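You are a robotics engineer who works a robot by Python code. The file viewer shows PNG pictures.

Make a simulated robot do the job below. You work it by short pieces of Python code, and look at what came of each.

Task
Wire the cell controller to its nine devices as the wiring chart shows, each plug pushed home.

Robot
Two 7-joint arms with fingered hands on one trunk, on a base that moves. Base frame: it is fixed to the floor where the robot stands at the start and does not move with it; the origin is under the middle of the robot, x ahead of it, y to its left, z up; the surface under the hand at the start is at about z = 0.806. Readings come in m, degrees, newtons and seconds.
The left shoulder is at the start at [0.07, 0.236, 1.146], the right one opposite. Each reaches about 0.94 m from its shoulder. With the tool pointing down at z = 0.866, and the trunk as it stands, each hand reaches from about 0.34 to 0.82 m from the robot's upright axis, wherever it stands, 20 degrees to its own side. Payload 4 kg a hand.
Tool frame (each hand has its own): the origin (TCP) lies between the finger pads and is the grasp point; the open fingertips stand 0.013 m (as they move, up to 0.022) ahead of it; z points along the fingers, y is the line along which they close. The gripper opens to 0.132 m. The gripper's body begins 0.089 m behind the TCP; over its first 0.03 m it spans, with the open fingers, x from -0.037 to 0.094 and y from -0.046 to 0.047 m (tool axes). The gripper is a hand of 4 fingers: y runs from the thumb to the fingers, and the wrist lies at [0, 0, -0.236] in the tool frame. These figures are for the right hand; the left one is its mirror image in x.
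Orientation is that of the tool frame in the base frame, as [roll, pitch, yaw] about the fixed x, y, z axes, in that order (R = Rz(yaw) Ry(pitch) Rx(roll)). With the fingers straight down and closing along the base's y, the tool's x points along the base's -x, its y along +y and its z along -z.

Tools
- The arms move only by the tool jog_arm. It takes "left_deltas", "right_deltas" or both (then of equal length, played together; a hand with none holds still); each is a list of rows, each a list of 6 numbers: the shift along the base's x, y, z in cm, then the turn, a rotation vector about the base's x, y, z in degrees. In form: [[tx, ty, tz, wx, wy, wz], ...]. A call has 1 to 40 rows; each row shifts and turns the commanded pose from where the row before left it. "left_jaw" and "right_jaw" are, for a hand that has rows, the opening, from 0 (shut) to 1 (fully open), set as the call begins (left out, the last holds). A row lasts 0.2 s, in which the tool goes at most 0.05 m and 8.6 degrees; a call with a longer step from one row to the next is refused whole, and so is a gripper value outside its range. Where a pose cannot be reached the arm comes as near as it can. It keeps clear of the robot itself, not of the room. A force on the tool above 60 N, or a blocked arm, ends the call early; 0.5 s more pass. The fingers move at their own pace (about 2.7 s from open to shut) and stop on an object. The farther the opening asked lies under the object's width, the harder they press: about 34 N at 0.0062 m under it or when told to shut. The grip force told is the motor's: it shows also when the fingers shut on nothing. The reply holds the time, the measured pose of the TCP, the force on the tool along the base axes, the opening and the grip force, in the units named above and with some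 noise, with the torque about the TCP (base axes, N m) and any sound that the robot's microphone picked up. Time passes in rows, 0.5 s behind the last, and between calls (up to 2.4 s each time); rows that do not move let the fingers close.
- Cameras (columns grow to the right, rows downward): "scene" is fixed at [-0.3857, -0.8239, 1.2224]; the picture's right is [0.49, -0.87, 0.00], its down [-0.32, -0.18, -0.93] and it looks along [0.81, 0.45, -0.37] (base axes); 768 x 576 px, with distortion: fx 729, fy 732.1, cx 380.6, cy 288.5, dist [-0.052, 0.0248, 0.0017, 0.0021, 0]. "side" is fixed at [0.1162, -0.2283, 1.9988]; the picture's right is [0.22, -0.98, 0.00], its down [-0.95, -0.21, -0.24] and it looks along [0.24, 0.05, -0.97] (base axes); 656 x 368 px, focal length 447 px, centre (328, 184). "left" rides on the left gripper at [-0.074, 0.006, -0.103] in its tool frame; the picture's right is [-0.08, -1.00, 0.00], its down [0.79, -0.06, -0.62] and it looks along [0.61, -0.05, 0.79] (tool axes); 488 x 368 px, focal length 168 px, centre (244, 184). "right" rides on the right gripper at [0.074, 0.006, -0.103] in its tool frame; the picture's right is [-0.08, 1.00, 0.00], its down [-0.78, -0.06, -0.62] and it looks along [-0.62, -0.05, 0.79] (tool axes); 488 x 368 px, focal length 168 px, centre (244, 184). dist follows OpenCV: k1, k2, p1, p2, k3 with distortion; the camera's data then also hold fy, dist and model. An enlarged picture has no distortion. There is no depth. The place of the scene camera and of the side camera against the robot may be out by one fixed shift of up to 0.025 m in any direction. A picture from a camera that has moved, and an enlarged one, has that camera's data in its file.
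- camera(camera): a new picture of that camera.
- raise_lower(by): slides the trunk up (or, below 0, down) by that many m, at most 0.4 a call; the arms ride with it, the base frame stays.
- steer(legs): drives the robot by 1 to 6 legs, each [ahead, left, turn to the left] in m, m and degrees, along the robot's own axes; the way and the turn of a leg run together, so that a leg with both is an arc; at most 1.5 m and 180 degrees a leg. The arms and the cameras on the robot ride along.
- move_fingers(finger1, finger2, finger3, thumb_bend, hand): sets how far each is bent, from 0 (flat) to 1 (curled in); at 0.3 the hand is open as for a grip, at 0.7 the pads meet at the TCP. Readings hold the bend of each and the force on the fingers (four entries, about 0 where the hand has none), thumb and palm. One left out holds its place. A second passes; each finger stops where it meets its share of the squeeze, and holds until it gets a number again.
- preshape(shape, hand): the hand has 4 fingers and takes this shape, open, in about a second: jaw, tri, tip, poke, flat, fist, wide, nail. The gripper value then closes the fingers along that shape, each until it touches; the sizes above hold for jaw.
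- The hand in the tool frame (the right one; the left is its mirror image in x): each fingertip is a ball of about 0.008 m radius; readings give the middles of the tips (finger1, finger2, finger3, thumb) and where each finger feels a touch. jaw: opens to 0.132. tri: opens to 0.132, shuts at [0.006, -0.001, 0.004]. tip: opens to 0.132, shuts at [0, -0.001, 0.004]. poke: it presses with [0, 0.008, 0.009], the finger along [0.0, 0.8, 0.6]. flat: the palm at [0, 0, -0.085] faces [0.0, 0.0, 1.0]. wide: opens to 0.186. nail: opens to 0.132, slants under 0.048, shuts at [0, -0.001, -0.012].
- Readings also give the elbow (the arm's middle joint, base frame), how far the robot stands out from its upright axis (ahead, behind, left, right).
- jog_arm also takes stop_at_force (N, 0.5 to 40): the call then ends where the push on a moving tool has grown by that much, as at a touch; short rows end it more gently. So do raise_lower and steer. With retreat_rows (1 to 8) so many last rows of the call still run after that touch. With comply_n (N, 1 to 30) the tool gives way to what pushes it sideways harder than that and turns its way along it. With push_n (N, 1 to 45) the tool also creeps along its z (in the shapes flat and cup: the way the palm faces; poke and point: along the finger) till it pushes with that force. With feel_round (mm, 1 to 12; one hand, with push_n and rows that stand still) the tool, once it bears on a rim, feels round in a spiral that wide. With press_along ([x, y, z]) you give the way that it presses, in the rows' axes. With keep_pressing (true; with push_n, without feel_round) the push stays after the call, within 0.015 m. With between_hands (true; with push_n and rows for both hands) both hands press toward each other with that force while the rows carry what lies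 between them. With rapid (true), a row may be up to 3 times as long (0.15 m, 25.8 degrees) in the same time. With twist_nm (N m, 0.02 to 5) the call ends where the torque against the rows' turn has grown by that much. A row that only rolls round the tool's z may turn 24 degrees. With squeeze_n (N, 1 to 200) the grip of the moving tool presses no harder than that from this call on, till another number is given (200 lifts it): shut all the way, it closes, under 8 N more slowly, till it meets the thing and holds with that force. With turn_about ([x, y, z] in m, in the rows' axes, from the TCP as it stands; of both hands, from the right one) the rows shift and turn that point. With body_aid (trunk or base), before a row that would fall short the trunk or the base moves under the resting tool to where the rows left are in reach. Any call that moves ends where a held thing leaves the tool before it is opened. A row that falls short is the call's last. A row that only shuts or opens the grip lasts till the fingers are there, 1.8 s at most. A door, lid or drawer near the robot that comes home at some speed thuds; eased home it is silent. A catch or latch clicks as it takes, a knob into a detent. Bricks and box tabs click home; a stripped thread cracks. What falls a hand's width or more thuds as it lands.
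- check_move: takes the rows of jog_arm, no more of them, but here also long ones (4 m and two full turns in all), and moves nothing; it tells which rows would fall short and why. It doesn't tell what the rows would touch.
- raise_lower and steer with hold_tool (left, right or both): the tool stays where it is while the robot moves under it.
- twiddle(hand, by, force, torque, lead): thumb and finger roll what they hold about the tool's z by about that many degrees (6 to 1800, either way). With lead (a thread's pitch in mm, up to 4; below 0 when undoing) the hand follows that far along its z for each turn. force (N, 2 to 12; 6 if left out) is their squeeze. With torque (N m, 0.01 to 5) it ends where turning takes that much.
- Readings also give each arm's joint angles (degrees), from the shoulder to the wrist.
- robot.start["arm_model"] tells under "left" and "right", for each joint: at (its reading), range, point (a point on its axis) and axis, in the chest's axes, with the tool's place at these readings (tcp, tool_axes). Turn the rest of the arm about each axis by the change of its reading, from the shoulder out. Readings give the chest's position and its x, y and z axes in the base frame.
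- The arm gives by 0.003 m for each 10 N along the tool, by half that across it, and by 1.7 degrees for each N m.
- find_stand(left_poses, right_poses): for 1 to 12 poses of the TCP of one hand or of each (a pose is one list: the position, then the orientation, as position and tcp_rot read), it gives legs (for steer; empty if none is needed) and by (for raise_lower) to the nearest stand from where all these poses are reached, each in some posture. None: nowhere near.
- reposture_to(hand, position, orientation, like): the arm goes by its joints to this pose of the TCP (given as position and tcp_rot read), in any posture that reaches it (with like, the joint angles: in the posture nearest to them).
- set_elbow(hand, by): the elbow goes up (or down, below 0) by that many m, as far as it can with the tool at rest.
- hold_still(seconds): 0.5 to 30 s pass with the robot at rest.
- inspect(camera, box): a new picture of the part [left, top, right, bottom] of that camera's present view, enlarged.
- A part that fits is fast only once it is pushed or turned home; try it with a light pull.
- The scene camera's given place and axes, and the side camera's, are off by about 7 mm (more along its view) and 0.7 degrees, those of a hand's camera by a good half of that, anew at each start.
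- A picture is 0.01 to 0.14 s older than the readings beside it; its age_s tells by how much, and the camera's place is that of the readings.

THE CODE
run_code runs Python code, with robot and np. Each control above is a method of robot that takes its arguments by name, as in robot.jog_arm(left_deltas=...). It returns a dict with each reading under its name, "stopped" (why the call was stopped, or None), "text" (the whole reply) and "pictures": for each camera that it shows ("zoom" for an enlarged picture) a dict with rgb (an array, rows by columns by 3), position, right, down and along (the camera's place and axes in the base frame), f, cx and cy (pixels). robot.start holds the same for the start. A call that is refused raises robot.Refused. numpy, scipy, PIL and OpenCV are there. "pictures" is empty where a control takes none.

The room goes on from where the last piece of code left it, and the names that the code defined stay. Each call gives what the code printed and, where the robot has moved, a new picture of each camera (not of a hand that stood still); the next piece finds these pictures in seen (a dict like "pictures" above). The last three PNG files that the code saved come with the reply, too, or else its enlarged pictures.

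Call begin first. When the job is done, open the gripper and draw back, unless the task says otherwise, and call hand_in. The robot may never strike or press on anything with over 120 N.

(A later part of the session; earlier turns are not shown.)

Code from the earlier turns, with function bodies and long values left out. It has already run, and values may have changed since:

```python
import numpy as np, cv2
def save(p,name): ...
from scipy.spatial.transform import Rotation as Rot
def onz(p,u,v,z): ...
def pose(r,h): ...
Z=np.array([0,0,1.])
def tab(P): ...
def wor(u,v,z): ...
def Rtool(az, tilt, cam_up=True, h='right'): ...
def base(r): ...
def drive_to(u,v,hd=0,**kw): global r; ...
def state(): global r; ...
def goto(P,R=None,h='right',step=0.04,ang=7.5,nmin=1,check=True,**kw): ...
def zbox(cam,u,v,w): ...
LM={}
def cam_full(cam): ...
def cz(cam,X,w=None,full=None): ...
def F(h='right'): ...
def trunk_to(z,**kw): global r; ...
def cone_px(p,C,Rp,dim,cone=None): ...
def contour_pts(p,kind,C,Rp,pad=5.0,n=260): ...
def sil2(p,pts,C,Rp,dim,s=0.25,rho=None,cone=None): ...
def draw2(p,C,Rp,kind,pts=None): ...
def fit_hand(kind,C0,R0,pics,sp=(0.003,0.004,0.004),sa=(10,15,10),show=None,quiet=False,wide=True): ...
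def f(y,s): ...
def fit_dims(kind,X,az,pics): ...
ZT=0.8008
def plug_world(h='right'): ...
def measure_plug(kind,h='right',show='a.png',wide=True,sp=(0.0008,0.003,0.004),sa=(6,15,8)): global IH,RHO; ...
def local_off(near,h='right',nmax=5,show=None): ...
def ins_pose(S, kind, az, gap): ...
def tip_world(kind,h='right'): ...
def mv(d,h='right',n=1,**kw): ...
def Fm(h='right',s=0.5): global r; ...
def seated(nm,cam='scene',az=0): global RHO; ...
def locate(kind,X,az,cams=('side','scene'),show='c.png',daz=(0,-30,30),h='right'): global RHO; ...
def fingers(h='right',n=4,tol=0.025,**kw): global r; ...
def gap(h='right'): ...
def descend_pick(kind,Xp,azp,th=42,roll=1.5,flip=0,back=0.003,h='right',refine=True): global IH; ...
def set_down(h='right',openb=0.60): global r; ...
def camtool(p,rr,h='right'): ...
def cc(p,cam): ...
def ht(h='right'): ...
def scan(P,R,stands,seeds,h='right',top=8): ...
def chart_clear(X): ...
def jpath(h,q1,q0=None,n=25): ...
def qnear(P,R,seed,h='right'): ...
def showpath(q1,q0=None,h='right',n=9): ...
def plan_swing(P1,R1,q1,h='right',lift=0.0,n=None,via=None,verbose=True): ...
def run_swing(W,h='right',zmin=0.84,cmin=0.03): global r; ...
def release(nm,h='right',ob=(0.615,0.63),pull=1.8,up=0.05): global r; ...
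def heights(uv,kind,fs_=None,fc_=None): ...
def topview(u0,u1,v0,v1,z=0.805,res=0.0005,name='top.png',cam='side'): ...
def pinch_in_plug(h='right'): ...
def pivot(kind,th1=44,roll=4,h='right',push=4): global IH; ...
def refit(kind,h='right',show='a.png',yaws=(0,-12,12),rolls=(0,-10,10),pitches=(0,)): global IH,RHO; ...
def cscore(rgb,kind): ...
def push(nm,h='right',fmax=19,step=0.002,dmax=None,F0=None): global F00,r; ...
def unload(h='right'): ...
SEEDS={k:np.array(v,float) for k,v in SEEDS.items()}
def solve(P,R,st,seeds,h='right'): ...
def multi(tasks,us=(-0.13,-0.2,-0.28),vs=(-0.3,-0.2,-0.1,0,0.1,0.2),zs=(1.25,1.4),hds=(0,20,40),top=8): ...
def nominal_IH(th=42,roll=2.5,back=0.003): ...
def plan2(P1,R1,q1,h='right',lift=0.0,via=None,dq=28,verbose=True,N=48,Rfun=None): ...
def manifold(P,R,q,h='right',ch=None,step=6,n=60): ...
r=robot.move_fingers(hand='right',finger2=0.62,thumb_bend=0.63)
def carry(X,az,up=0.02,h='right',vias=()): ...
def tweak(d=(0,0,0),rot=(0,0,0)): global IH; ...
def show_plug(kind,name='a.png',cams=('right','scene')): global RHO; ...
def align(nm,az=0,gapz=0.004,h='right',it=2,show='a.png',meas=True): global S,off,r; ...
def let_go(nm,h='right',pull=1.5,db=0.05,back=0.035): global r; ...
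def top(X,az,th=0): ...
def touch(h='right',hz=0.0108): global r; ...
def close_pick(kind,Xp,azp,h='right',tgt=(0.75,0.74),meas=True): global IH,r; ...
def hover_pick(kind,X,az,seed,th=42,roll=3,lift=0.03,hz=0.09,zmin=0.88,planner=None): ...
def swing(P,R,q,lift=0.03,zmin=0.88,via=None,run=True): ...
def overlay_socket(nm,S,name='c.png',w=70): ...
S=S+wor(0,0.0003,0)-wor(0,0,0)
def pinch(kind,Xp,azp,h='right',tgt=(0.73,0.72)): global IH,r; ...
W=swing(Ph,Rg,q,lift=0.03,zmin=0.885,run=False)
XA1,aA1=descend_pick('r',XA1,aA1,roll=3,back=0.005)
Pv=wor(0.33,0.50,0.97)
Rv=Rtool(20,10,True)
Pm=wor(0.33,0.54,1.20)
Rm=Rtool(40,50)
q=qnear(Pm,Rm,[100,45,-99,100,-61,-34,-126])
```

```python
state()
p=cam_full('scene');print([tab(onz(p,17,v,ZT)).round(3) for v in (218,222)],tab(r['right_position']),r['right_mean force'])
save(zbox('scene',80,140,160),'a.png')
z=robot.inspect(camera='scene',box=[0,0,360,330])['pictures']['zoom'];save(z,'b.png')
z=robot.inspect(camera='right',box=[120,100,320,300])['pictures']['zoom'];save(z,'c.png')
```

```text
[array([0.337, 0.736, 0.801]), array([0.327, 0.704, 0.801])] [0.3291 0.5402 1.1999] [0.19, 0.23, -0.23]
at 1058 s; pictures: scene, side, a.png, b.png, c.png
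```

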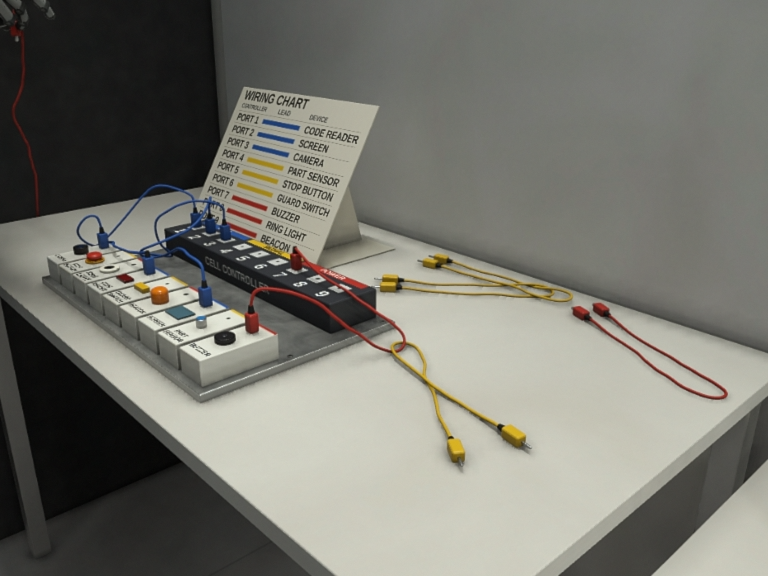

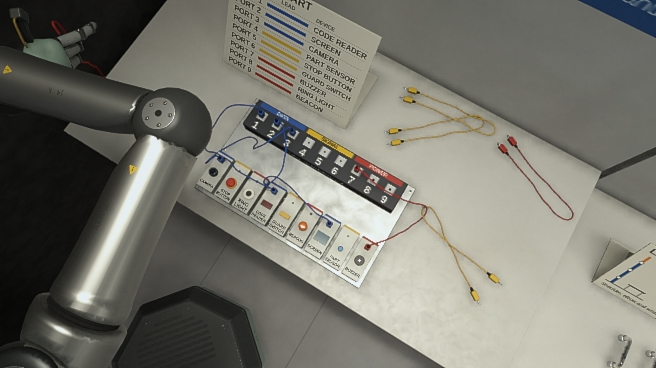

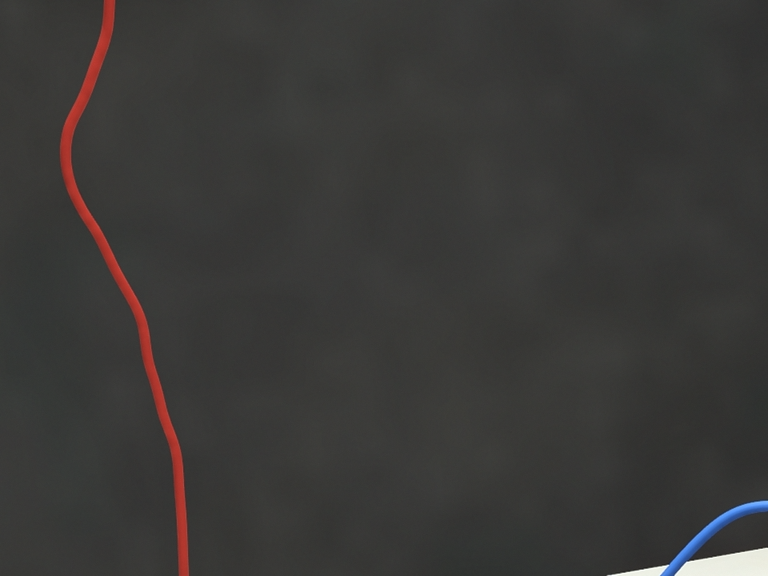

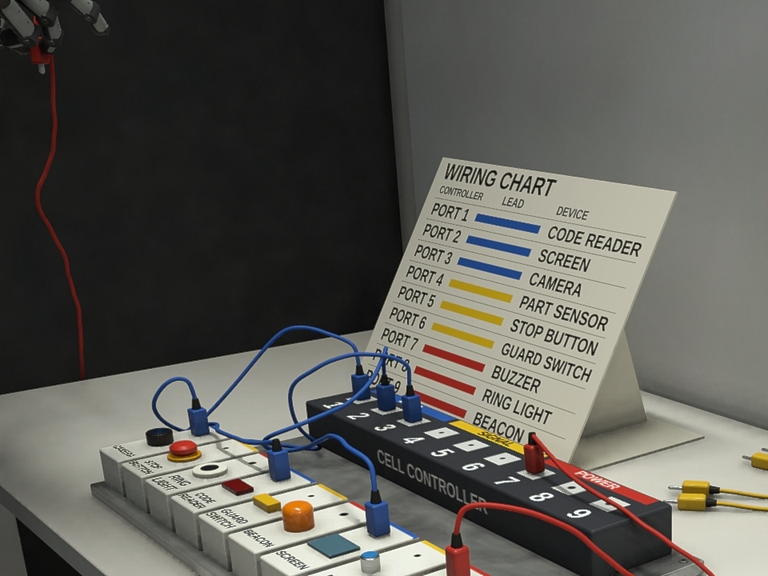

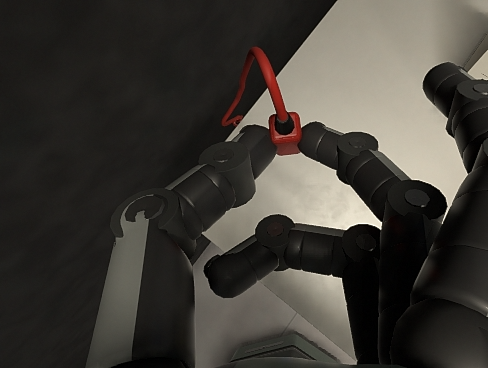

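```python
goto(wor(0.33,0.58,1.31),step=0.006,stop_at_force=4);print(F(),r['stopped'],r['right_joint angles'])
r=robot.hold_still(seconds=2)
z=robot.inspect(camera='scene',box=[0,0,360,330])['pictures']['zoom'];save(z,'b.png')
```

```text
[ 0.1 -0.3 -0.6] None [109.0, 40.5, -96.6, 99.0, -74.2, -31.2, -114.7]
at 1066 s; pictures: scene, right, side, b.png
```

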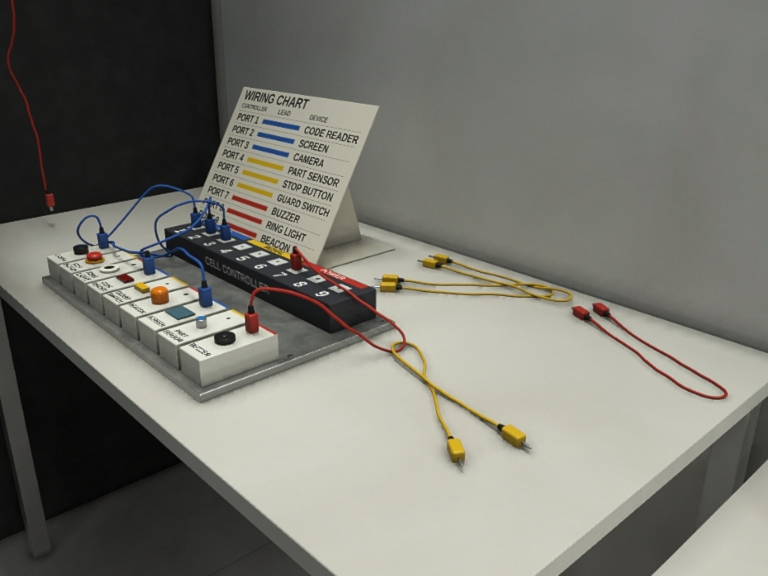

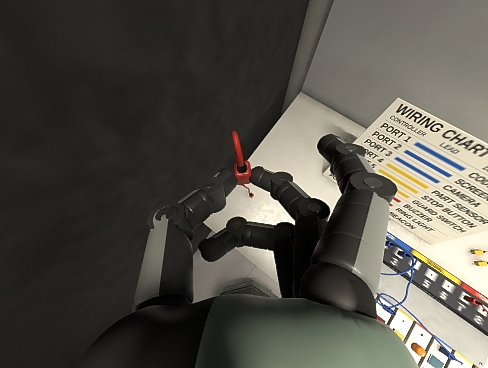

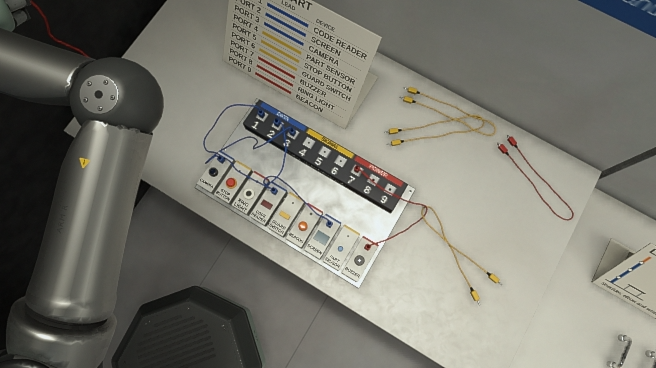

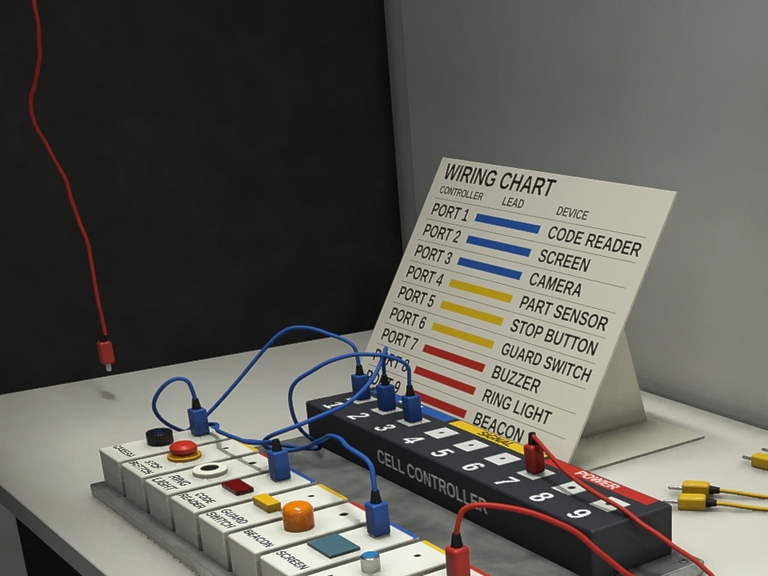

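```python
measure_plug('r',wide=True,sp=(0.0008,0.003,0.004));print(pinch_in_plug())
Pi,Ri=ins_pose(LM['ring'],'r',0,0.08)
R0=pose(r,'right')[1];w=Rot.from_matrix(Ri@R0.T).as_rotvec()
for (u,v,z),s in (((0.33,0.49,1.31),0),((0.33,0.40,1.24),0.1),((0.33,0.29,1.14),0.3),((0.325,0.20,1.05),0.6)):
    goto(wor(u,v,z),Rot.from_rotvec(w*s).as_matrix()@R0,step=0.012,stop_at_force=None) if False else goto(wor(u,v,z),Rot.from_rotvec(w*s).as_matrix()@R0,step=0.012)
    print(r['right_joint angles'],F())
z=robot.inspect(camera='scene',box=[0,0,360,330])['pictures']['zoom'];save(z,'b.png')
```

```text
fit 1 d [-0.8  0.1  1. ] rot [-1.4 -6.9  0.5] off [] rms 0.187
in hand [-1.4  2.1 11.4] phi 55.5 axis [-0.073 -0.066 -0.995]
[-4.4 -1.6  4.3]
[118.3, 54.0, -104.8, 116.2, -73.9, -28.9, -110.6] [ 0.   0.3 -0.2]
[116.0, 65.9, -110.7, 130.3, -74.4, -39.4, -104.8] [-0.2  0.3 -0.1]
[102.6, 84.4, -118.2, 137.4, -56.2, -59.4, -118.6] [-0.2  0.9 -0.4]
!! None ['right hand out of reach, approached as far as the arm can: row 10 (row 10: joint 7 at its end (1 is at the shoulder); short by 0.013 m and 1.0 degrees)']
[81.5, 90.7, -131.0, 135.8, 20.3, -72.2, -173.6] [0.  0.5 0.3]
at 1081 s; pictures: scene, right, side, a.png, b.png
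```

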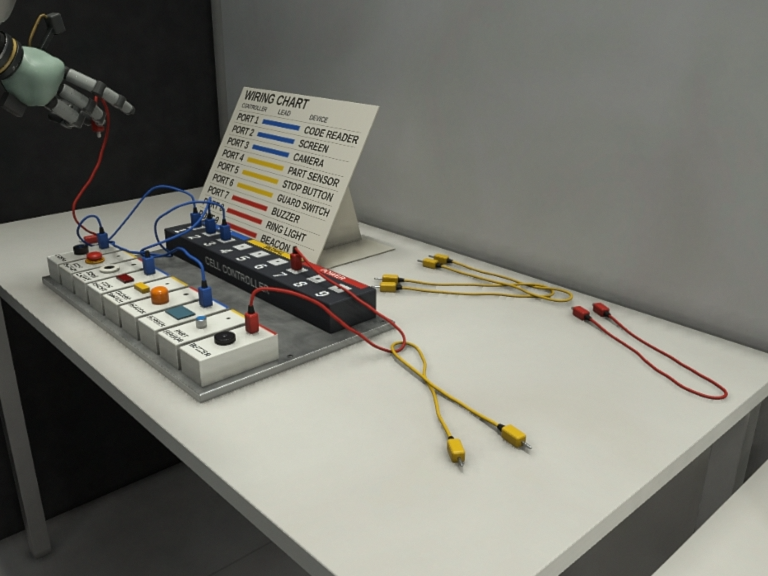

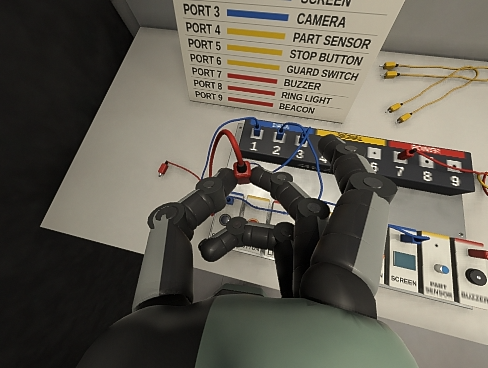

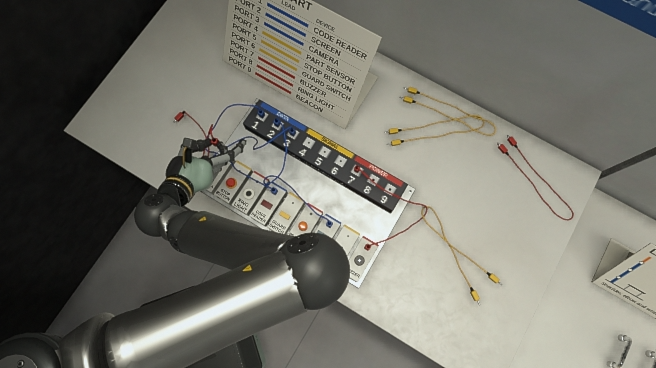

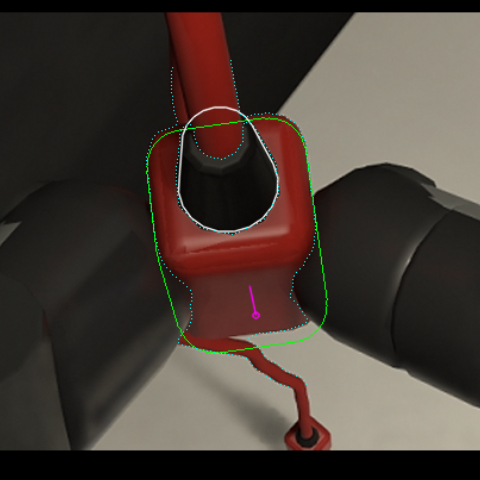

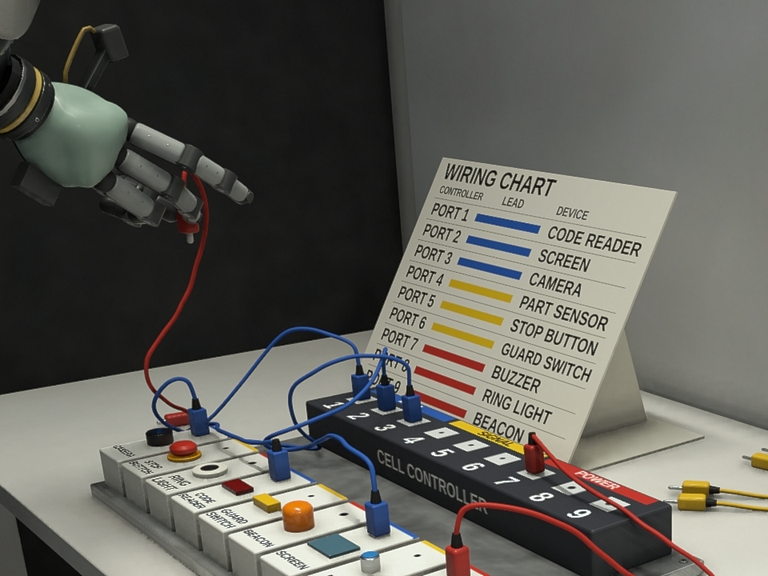

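```python
drive_to(-0.33,0.05,36,hold_tool='right');print(r['right_joint angles'],tab(r['right_position']))
refit('r',yaws=(0,),rolls=(0,),pitches=(0,6,12))
Pi,Ri=ins_pose(LM['ring'],'r',0,0.08)
q=qnear(Pi,Ri,[60,40,-103,88,-38,-68,-111]);print(q.round())
W=swing(Pi+wor(-0.02,0,0)-wor(0,0,0),Ri,qnear(Pi+wor(-0.02,0,0)-wor(0,0,0),Ri,q),lift=0.0,zmin=0.9,run=False)
for w_ in W: print(w_[2].round(),tab(w_[0]).round(3),round(w_[3],3))
```

```text
base [-0.3143  0.1519  0.    ] 51.0 None
[83.0, 88.1, -126.5, 134.6, 1.8, -74.0, -157.5] [0.3275 0.2162 1.0687]
refit [-0.5 -0.2 -0.8] [ 0.6  3.8 -0.2] rms 0.159 pinch [-4.2 -1.4  4.8] phi 51.7
[ 35.  74. -79. 119. -49. -83. -99.]
roll 12 rest 0 zmin 0.944 chart 0.312 margin 14
plan2 3 step 27 end 0 zmin 0.944 chart 0.312 True
plan_swing 3 step 22 end 0 zmin 0.944 chart 0.312 True
[  67.   82. -113.  130.  -18.  -80. -130.] [0.319 0.187 1.021] 1.006
[  41.   78.  -87.  126.  -31.  -84. -117.] [0.314 0.167 0.989] 0.974
[  22.   73.  -67.  121.  -48.  -87. -102.] [0.308 0.149 0.959] 0.944
at 1083 s; pictures: scene, left, side, a.png
```

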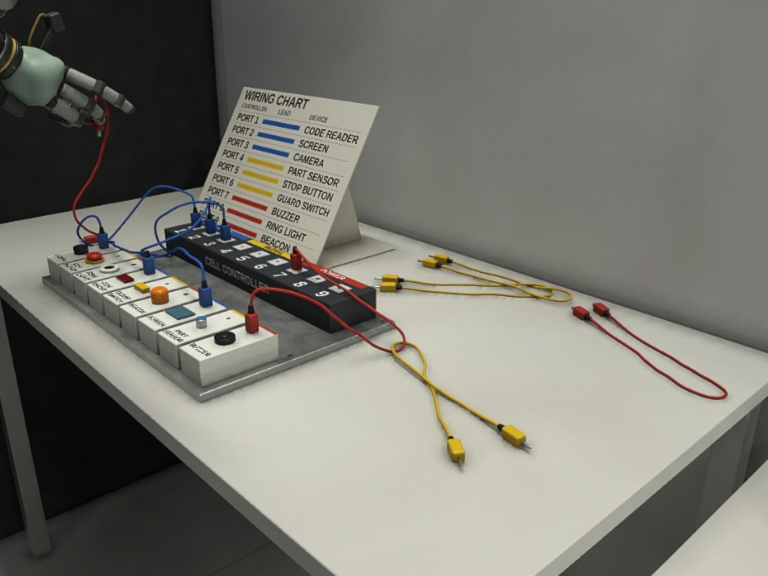

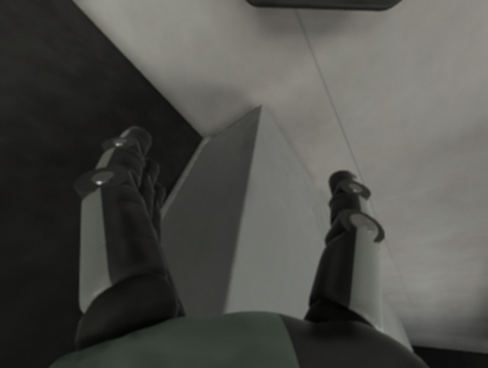

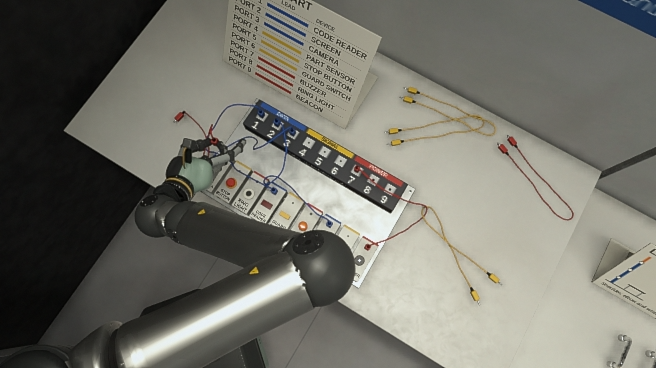

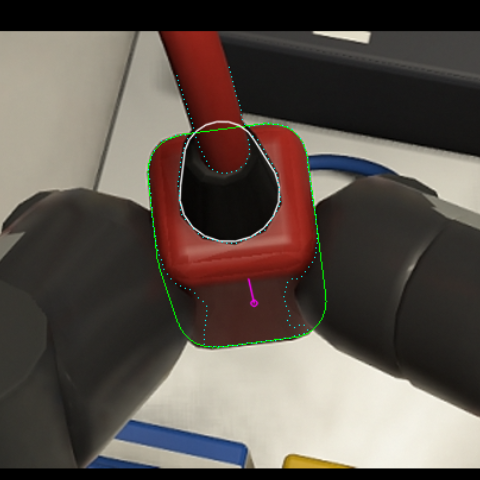

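```python
run_swing(W[:2],zmin=0.9)
drive_to(-0.33,0.06,36,hold_tool='right');print(r['right_joint angles'],tab(r['right_position']))
Pi,Ri=ins_pose(LM['ring'],'r',0,0.07);Pq=Pi+wor(-0.015,0,0)-wor(0,0,0)
q=qnear(Pq,Ri,[60,40,-103,88,-38,-68,-111]);print(q.round())
swing(Pq,Ri,q,lift=0.0,zmin=0.9)
measure_plug('r',wide=False,sp=(0.0003,0.003,0.004));print(pinch_in_plug())
save(cz('scene',LM['ring']+0.03*Z,130),'b.png')
p=cam_full('right');save(cv2.resize(p['rgb'],None,fx=2,fy=2),'c.png')
```

```text
swung [47.0, 79.2, -93.9, 126.7, -29.5, -83.3, -116.3] [0.0, 12.0, 0.0, 0.1, 12.1, 0.1]
base [-0.3264  0.0603  0.    ] 36.5 None
[39.3, 47.0, -68.8, 108.5, -30.2, -87.0, -143.5] [0.3133 0.1659 0.9891]
[  44.   42.  -75.   99.  -55.  -86. -112.]
roll 3 rest 0 zmin 0.934 chart 0.302 margin 29
plan2 2 step 27 end 0 zmin 0.934 chart 0.302 True
plan_swing 2 step 16 end 0 zmin 0.934 chart 0.302 True
swung [42.9, 42.4, -73.0, 100.1, -55.4, -86.7, -113.3] [0.0, 11.9, 0.0, 0.1, 11.9, 0.0]
fit 1 d [-0.1 -0.   0.2] rot [ 0.4 -0.4  0. ] off [] rms 0.168
in hand [-0.6  1.8 11.5] phi 52.0 axis [-0.012  0.001 -1.   ]
[-4.1 -1.3  4.7]
at 1093 s; pictures: scene, right, left, side, a.png, b.png, c.png
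```

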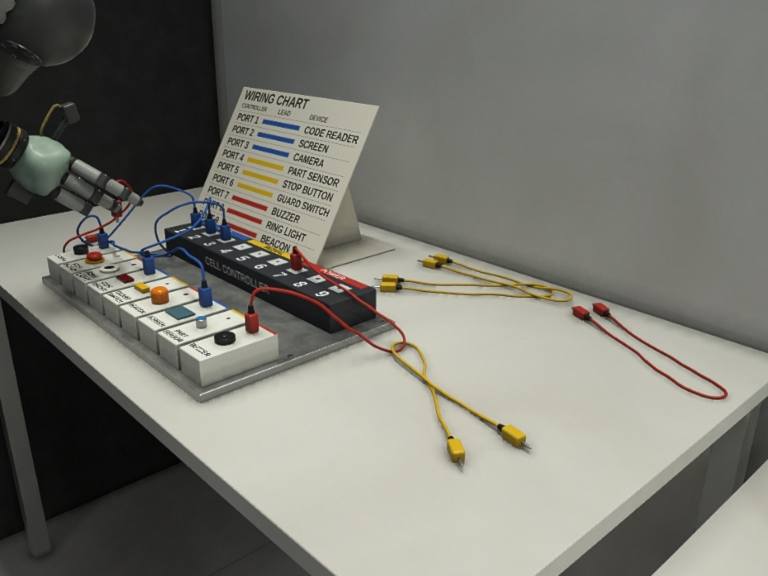

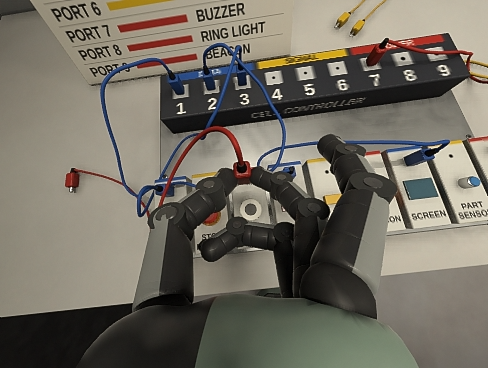

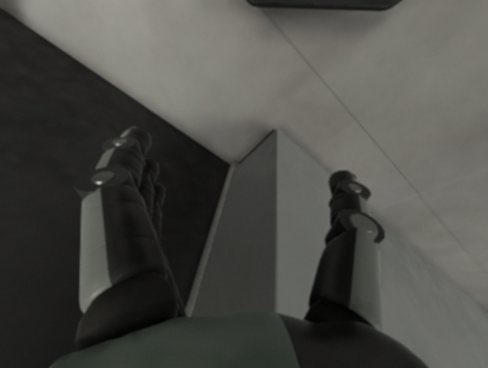

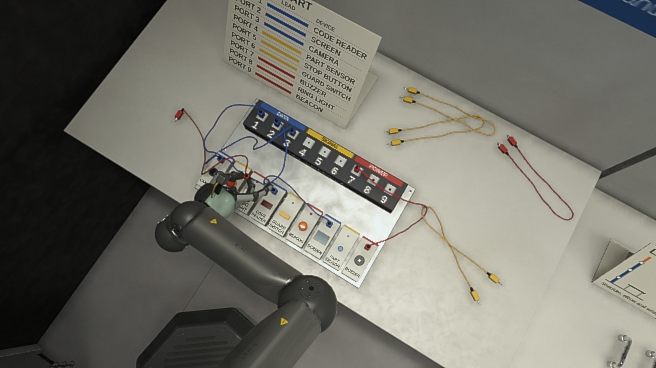

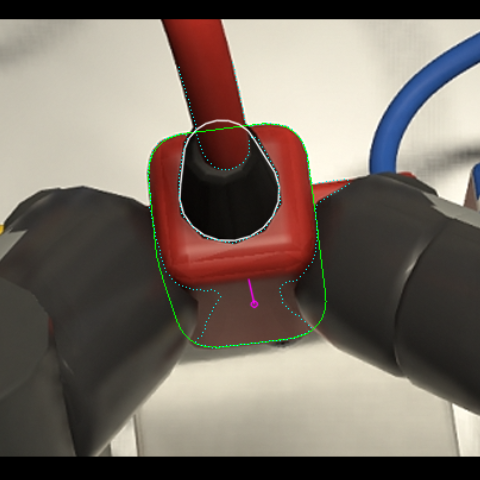

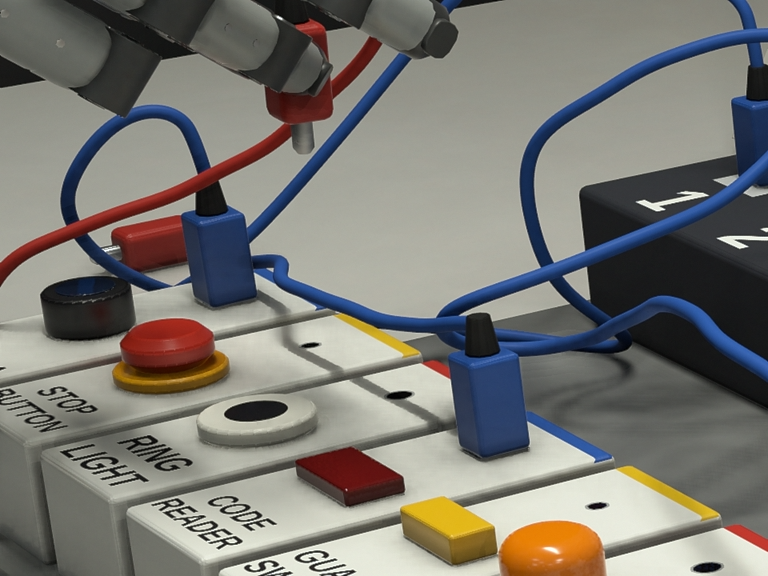

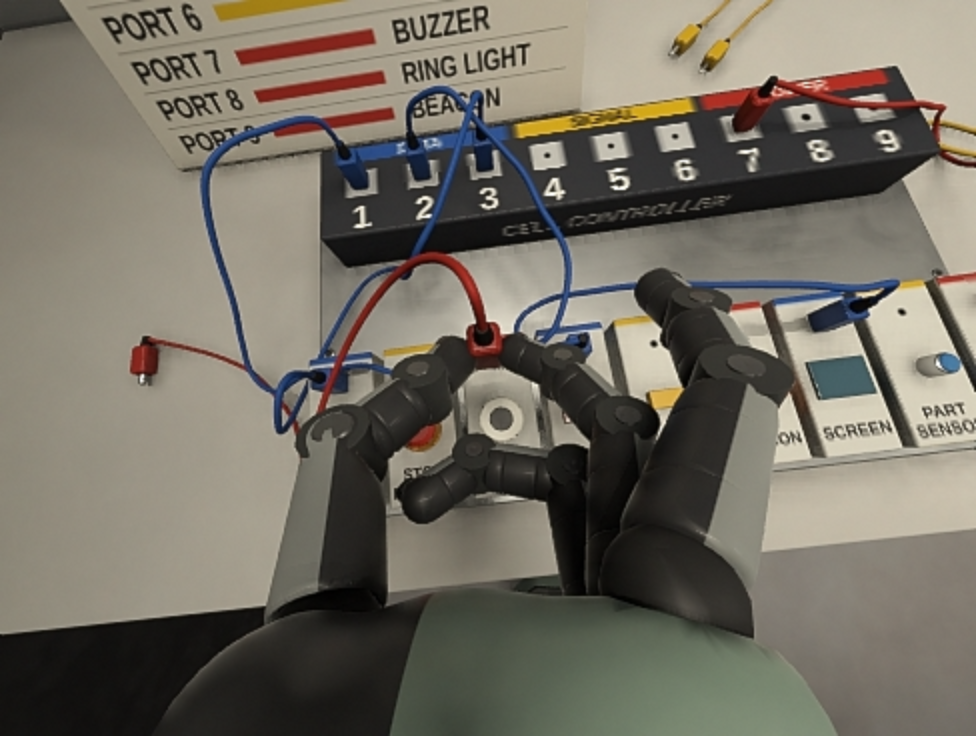

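```python
Pi,Ri=ins_pose(LM['ring'],'r',0,0.011)
goto(Pi+wor(-0.02,0,0)-wor(0,0,0),Ri,step=0.012,stop_at_force=4);print(F(),r['stopped'],r['right_finger forces'])
goto(Pi,Ri,step=0.006,check=False,stop_at_force=4);print(F(),r['stopped'],r['right_finger forces'])
e=align('ring',az=0)
overlay_socket('ring',S);save(cz('scene',LM['ring']+0.015*Z,80),'b.png');print(r['right_joint angles'])
```

```text
[-0.5 -0.1 -0.4] None [0.1, 12.0, 0.0, 0.0, 12.0, 0.0]
[-1.3 -0.4 -0.5] None [0.0, 12.0, 0.0, 0.0, 11.9, 0.0]
fit 1 d [-0.  -0.   0.1] rot [-0.1 -0.1 -0.4] off [] rms 0.183
in hand [-0.6  1.8 11.5] phi 52.1 axis [ 0.003  0.005 -1.   ]
offset [ 0.4  0.3 -0.9] ['beacon', 'p4', 'p5', 'p6'] rms 0.27
  tip-socket [-0.6 -1.3 11.4] angle 0.6 [-0.58, -0.53, -0.33] [0.0, 12.0, 0.1, 0.0, 12.0, 0.0]
fit 1 d [-0.  0.  0.] rot [-0.3 -0.1  0.2] off [] rms 0.182
in hand [-0.6  1.8 11.4] phi 52.3 axis [ 0.002  0.002 -1.   ]
offset [-1.2 -0.7 -1.2] ['beacon', 'p4', 'p5', 'p6'] rms 0.19
  tip-socket [ 0.6 -1.1  4.7] angle 0.2 [-0.07, 0.1, 0.25] [0.0, 12.0, 0.0, 0.1, 11.9, 0.1]
offset [ 0.  -0.2 -0.9] ['beacon', 'p4', 'p5', 'p6'] rms 0.12
  tip-socket [-0.2  0.9  4.1] angle 0.4 [-0.01, -0.14, -0.19] [0.0, 12.0, 0.1, 0.1, 11.9, 0.0]
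[56.3, 37.6, -100.9, 88.1, -41.1, -76.5, -108.2]
at 1101 s; pictures: scene, right, side, a.png, c.png, b.png
```

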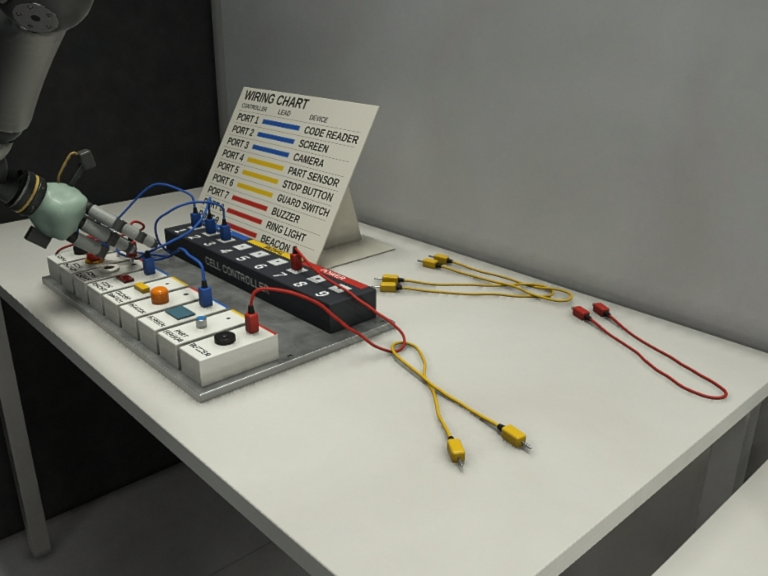

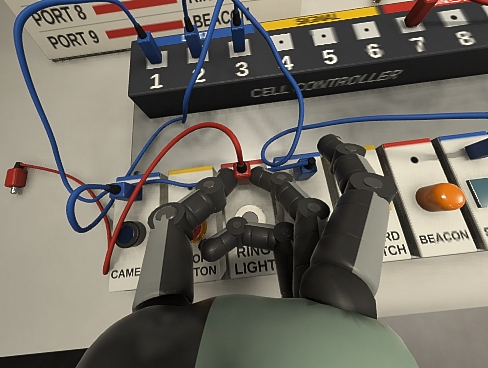

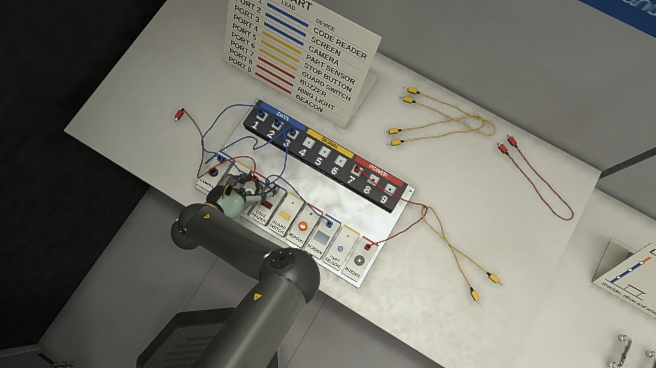

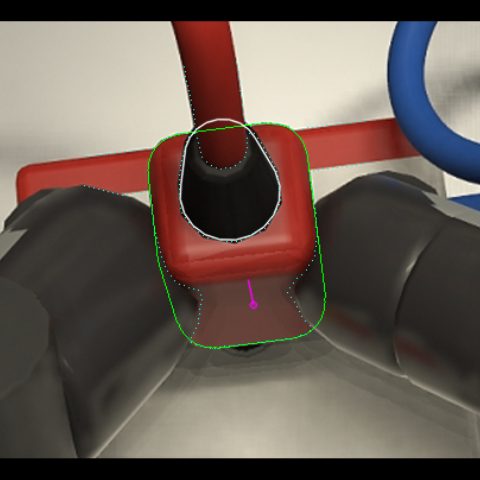

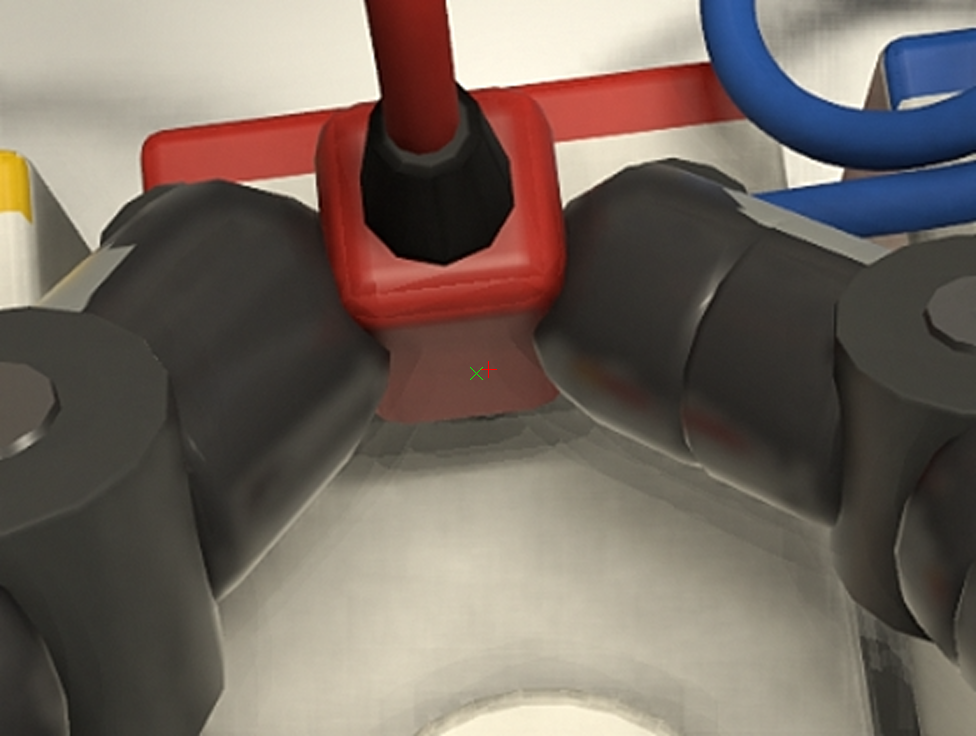

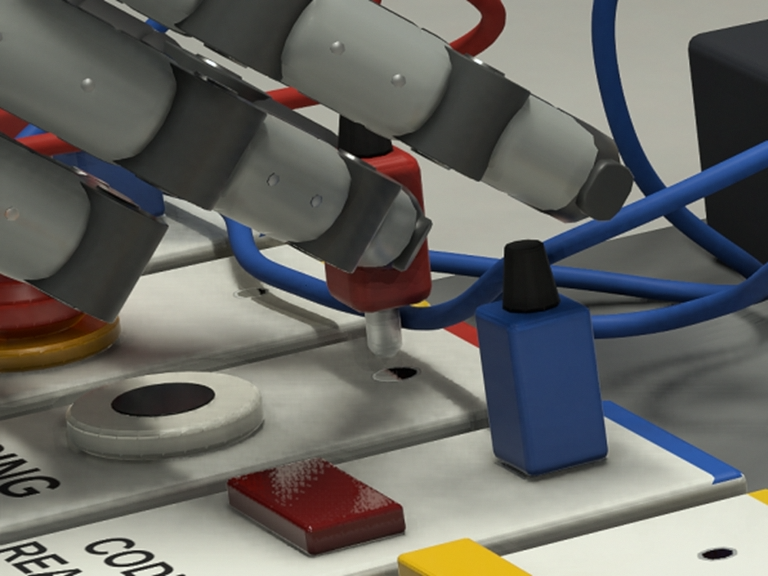

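```python
mv(wor(-0.018,0,0)-wor(0,0,0),n=4,stop_at_force=3);print(F(),r['stopped'],r['right_finger forces'])
r=robot.hold_still(seconds=1)
save(cz('scene',LM['ring']+0.015*Z,80),'b.png')
save(cv2.resize(cz('right',LM['ring'],130)['rgb'],None,fx=1.6,fy=1.6),'c.png')
```

```text
[ 0.5 -0.5  0.3] None [0.0, 12.0, 0.0, 0.1, 12.0, 0.1]
at 1103 s; pictures: scene, right, side, b.png, c.png
```

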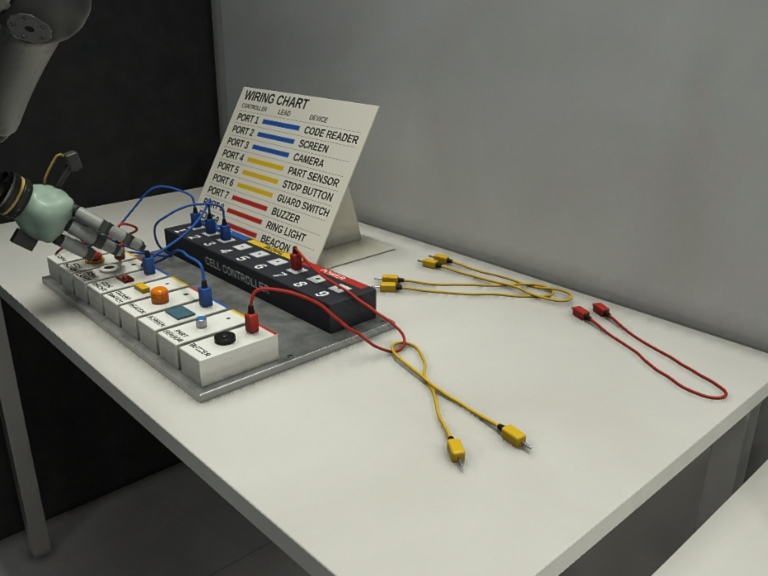

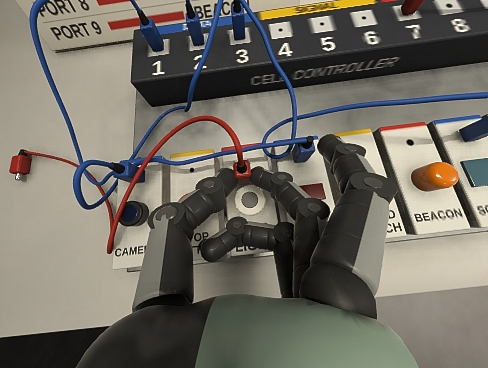

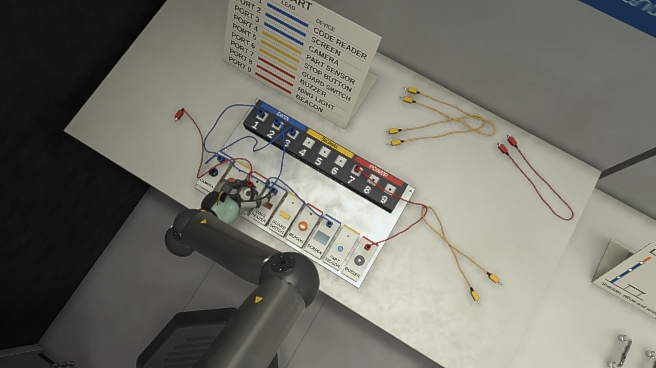

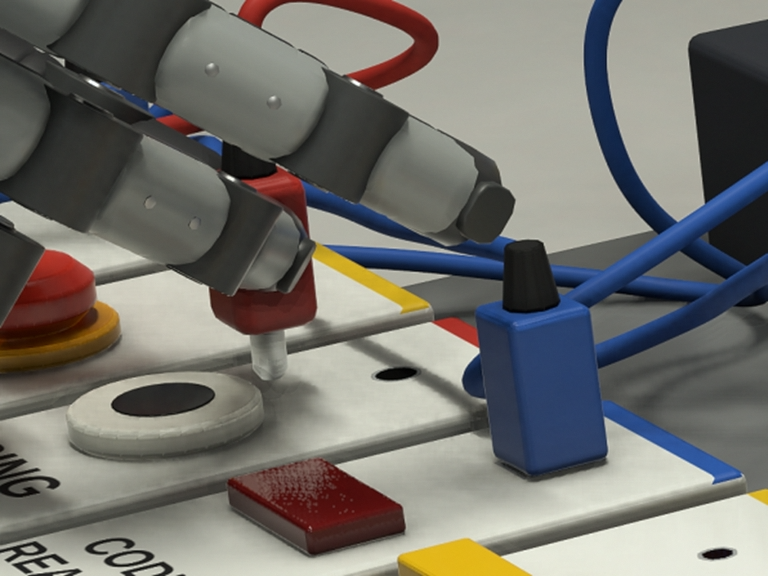

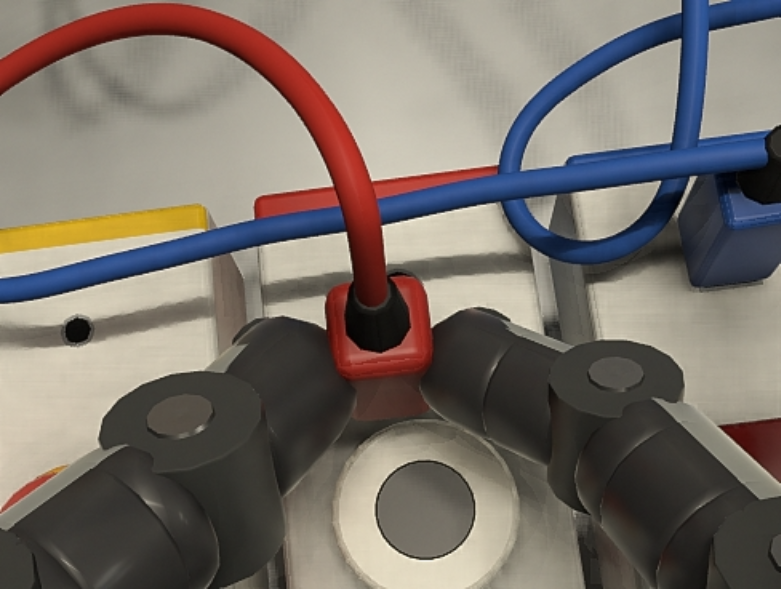

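```python
mv(-0.002*Z,stop_at_force=3)
mv(wor(0.0185,-0.0007,0)-wor(0,0,0),n=5,stop_at_force=3);print(F(),r['stopped'],r['right_finger forces'])
state();o=local_off('ring');off=o;S=LM['ring']+off;print(tab(tip_world('r')-S)*1000)
save(cz('scene',LM['ring']+0.015*Z,60),'b.png')
save(cv2.resize(cz('right',LM['ring'],130)['rgb'],None,fx=1.6,fy=1.6),'c.png')
```

```text
[ 0.5 -0.3 -0.2] None [0.0, 12.4, 0.0, 0.0, 12.5, 0.0]
offset [ 0.5 -0.5 -1.3] ['stop', 'beacon', 'p4', 'p5', 'p6'] rms 0.17
[ 0.2394 -0.268   0.7358]
at 1106 s; pictures: scene, right, side, b.png, c.png
```

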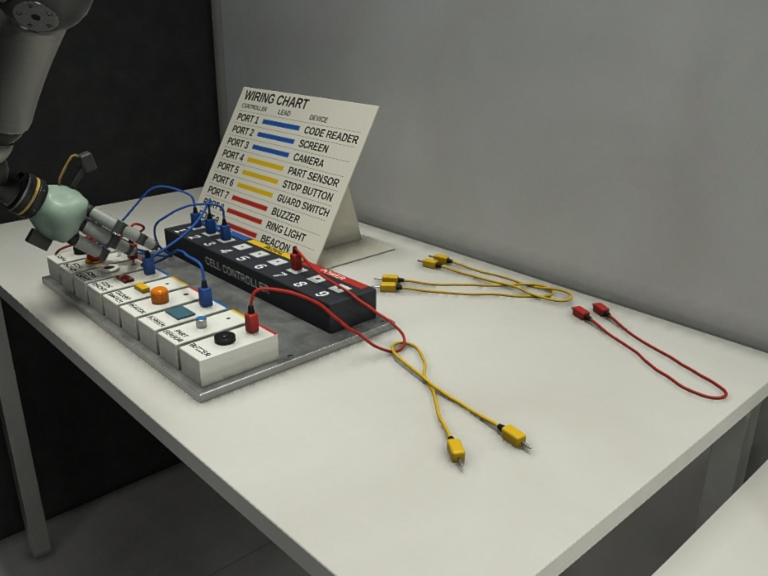

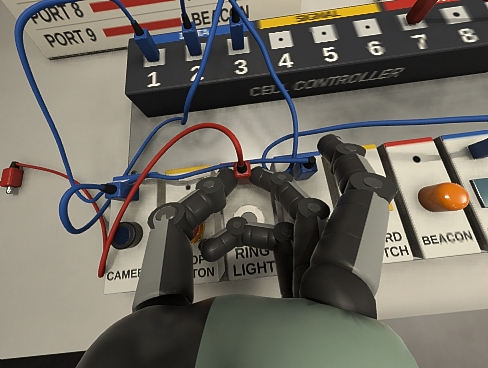

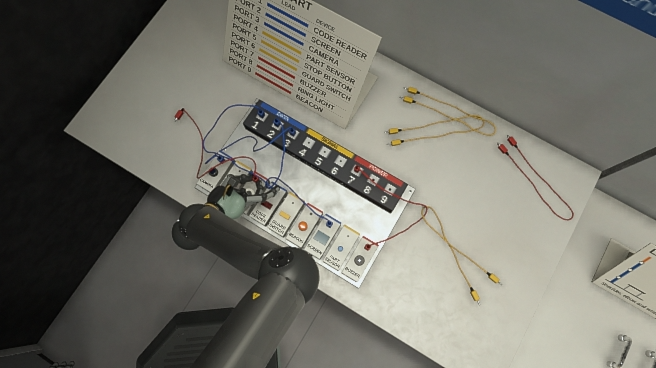

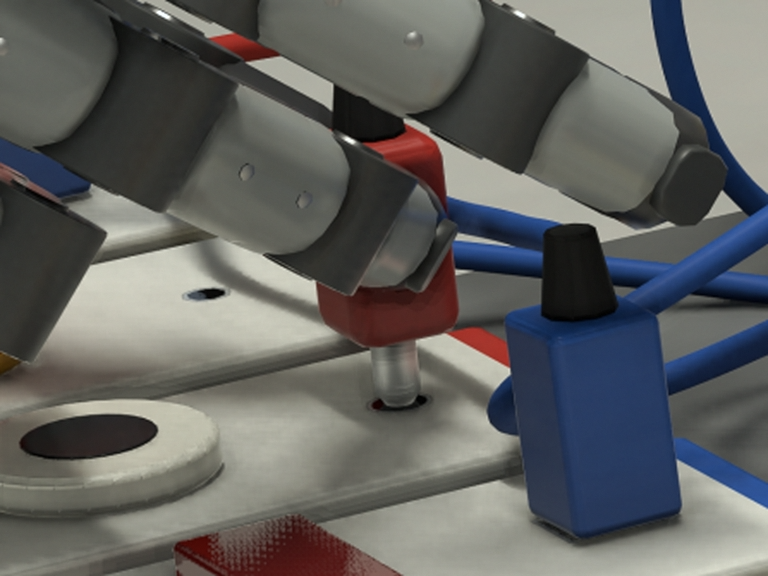

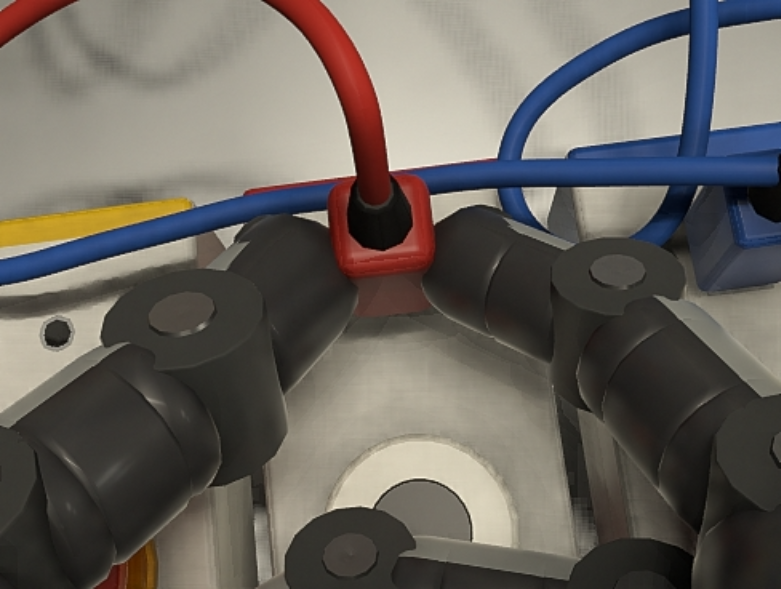

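```python
ok=push('ring',fmax=17);print(r['right_touch'])
save(cz('scene',LM['ring']+0.015*Z,80),'b.png')
```

```text
d -0.2 [-0.6  0.1  1.3] [0.1, 12.5, 0.0, 0.0, 12.7, 0.0] gap 9.8
  d 1.5 [-0.8 -0.7  3.9] [0.1, 13.2, 0.0, 0.0, 12.4, 0.0] gap 9.8
  d 3.8 [-1.3 -0.8  5.5] [0.0, 13.5, 0.0, 0.0, 12.7, 0.0] gap 10.9
  d 2.9 [-1.4 -0.6  7.1] [0.0, 13.7, 0.0, 0.1, 13.2, 0.0] gap 10.9
  d 5.4 [-2.3 -1.  10.8] [0.0, 14.3, 0.0, 0.1, 13.5, 0.0] gap 9.3
>> heard: snap
  d 8.3 [-2.5 -1.4  8.8] [0.3, 14.4, 0.1, 0.0, 13.2, 0.1] gap 9.8
SNAP
[[0.0189, 0.0607, 0.0009], [0.0006, 0.0086, 0.0058], None, [-0.0002, -0.0051, 0.0045]]
at 1113 s; pictures: scene, right, side, b.png
```

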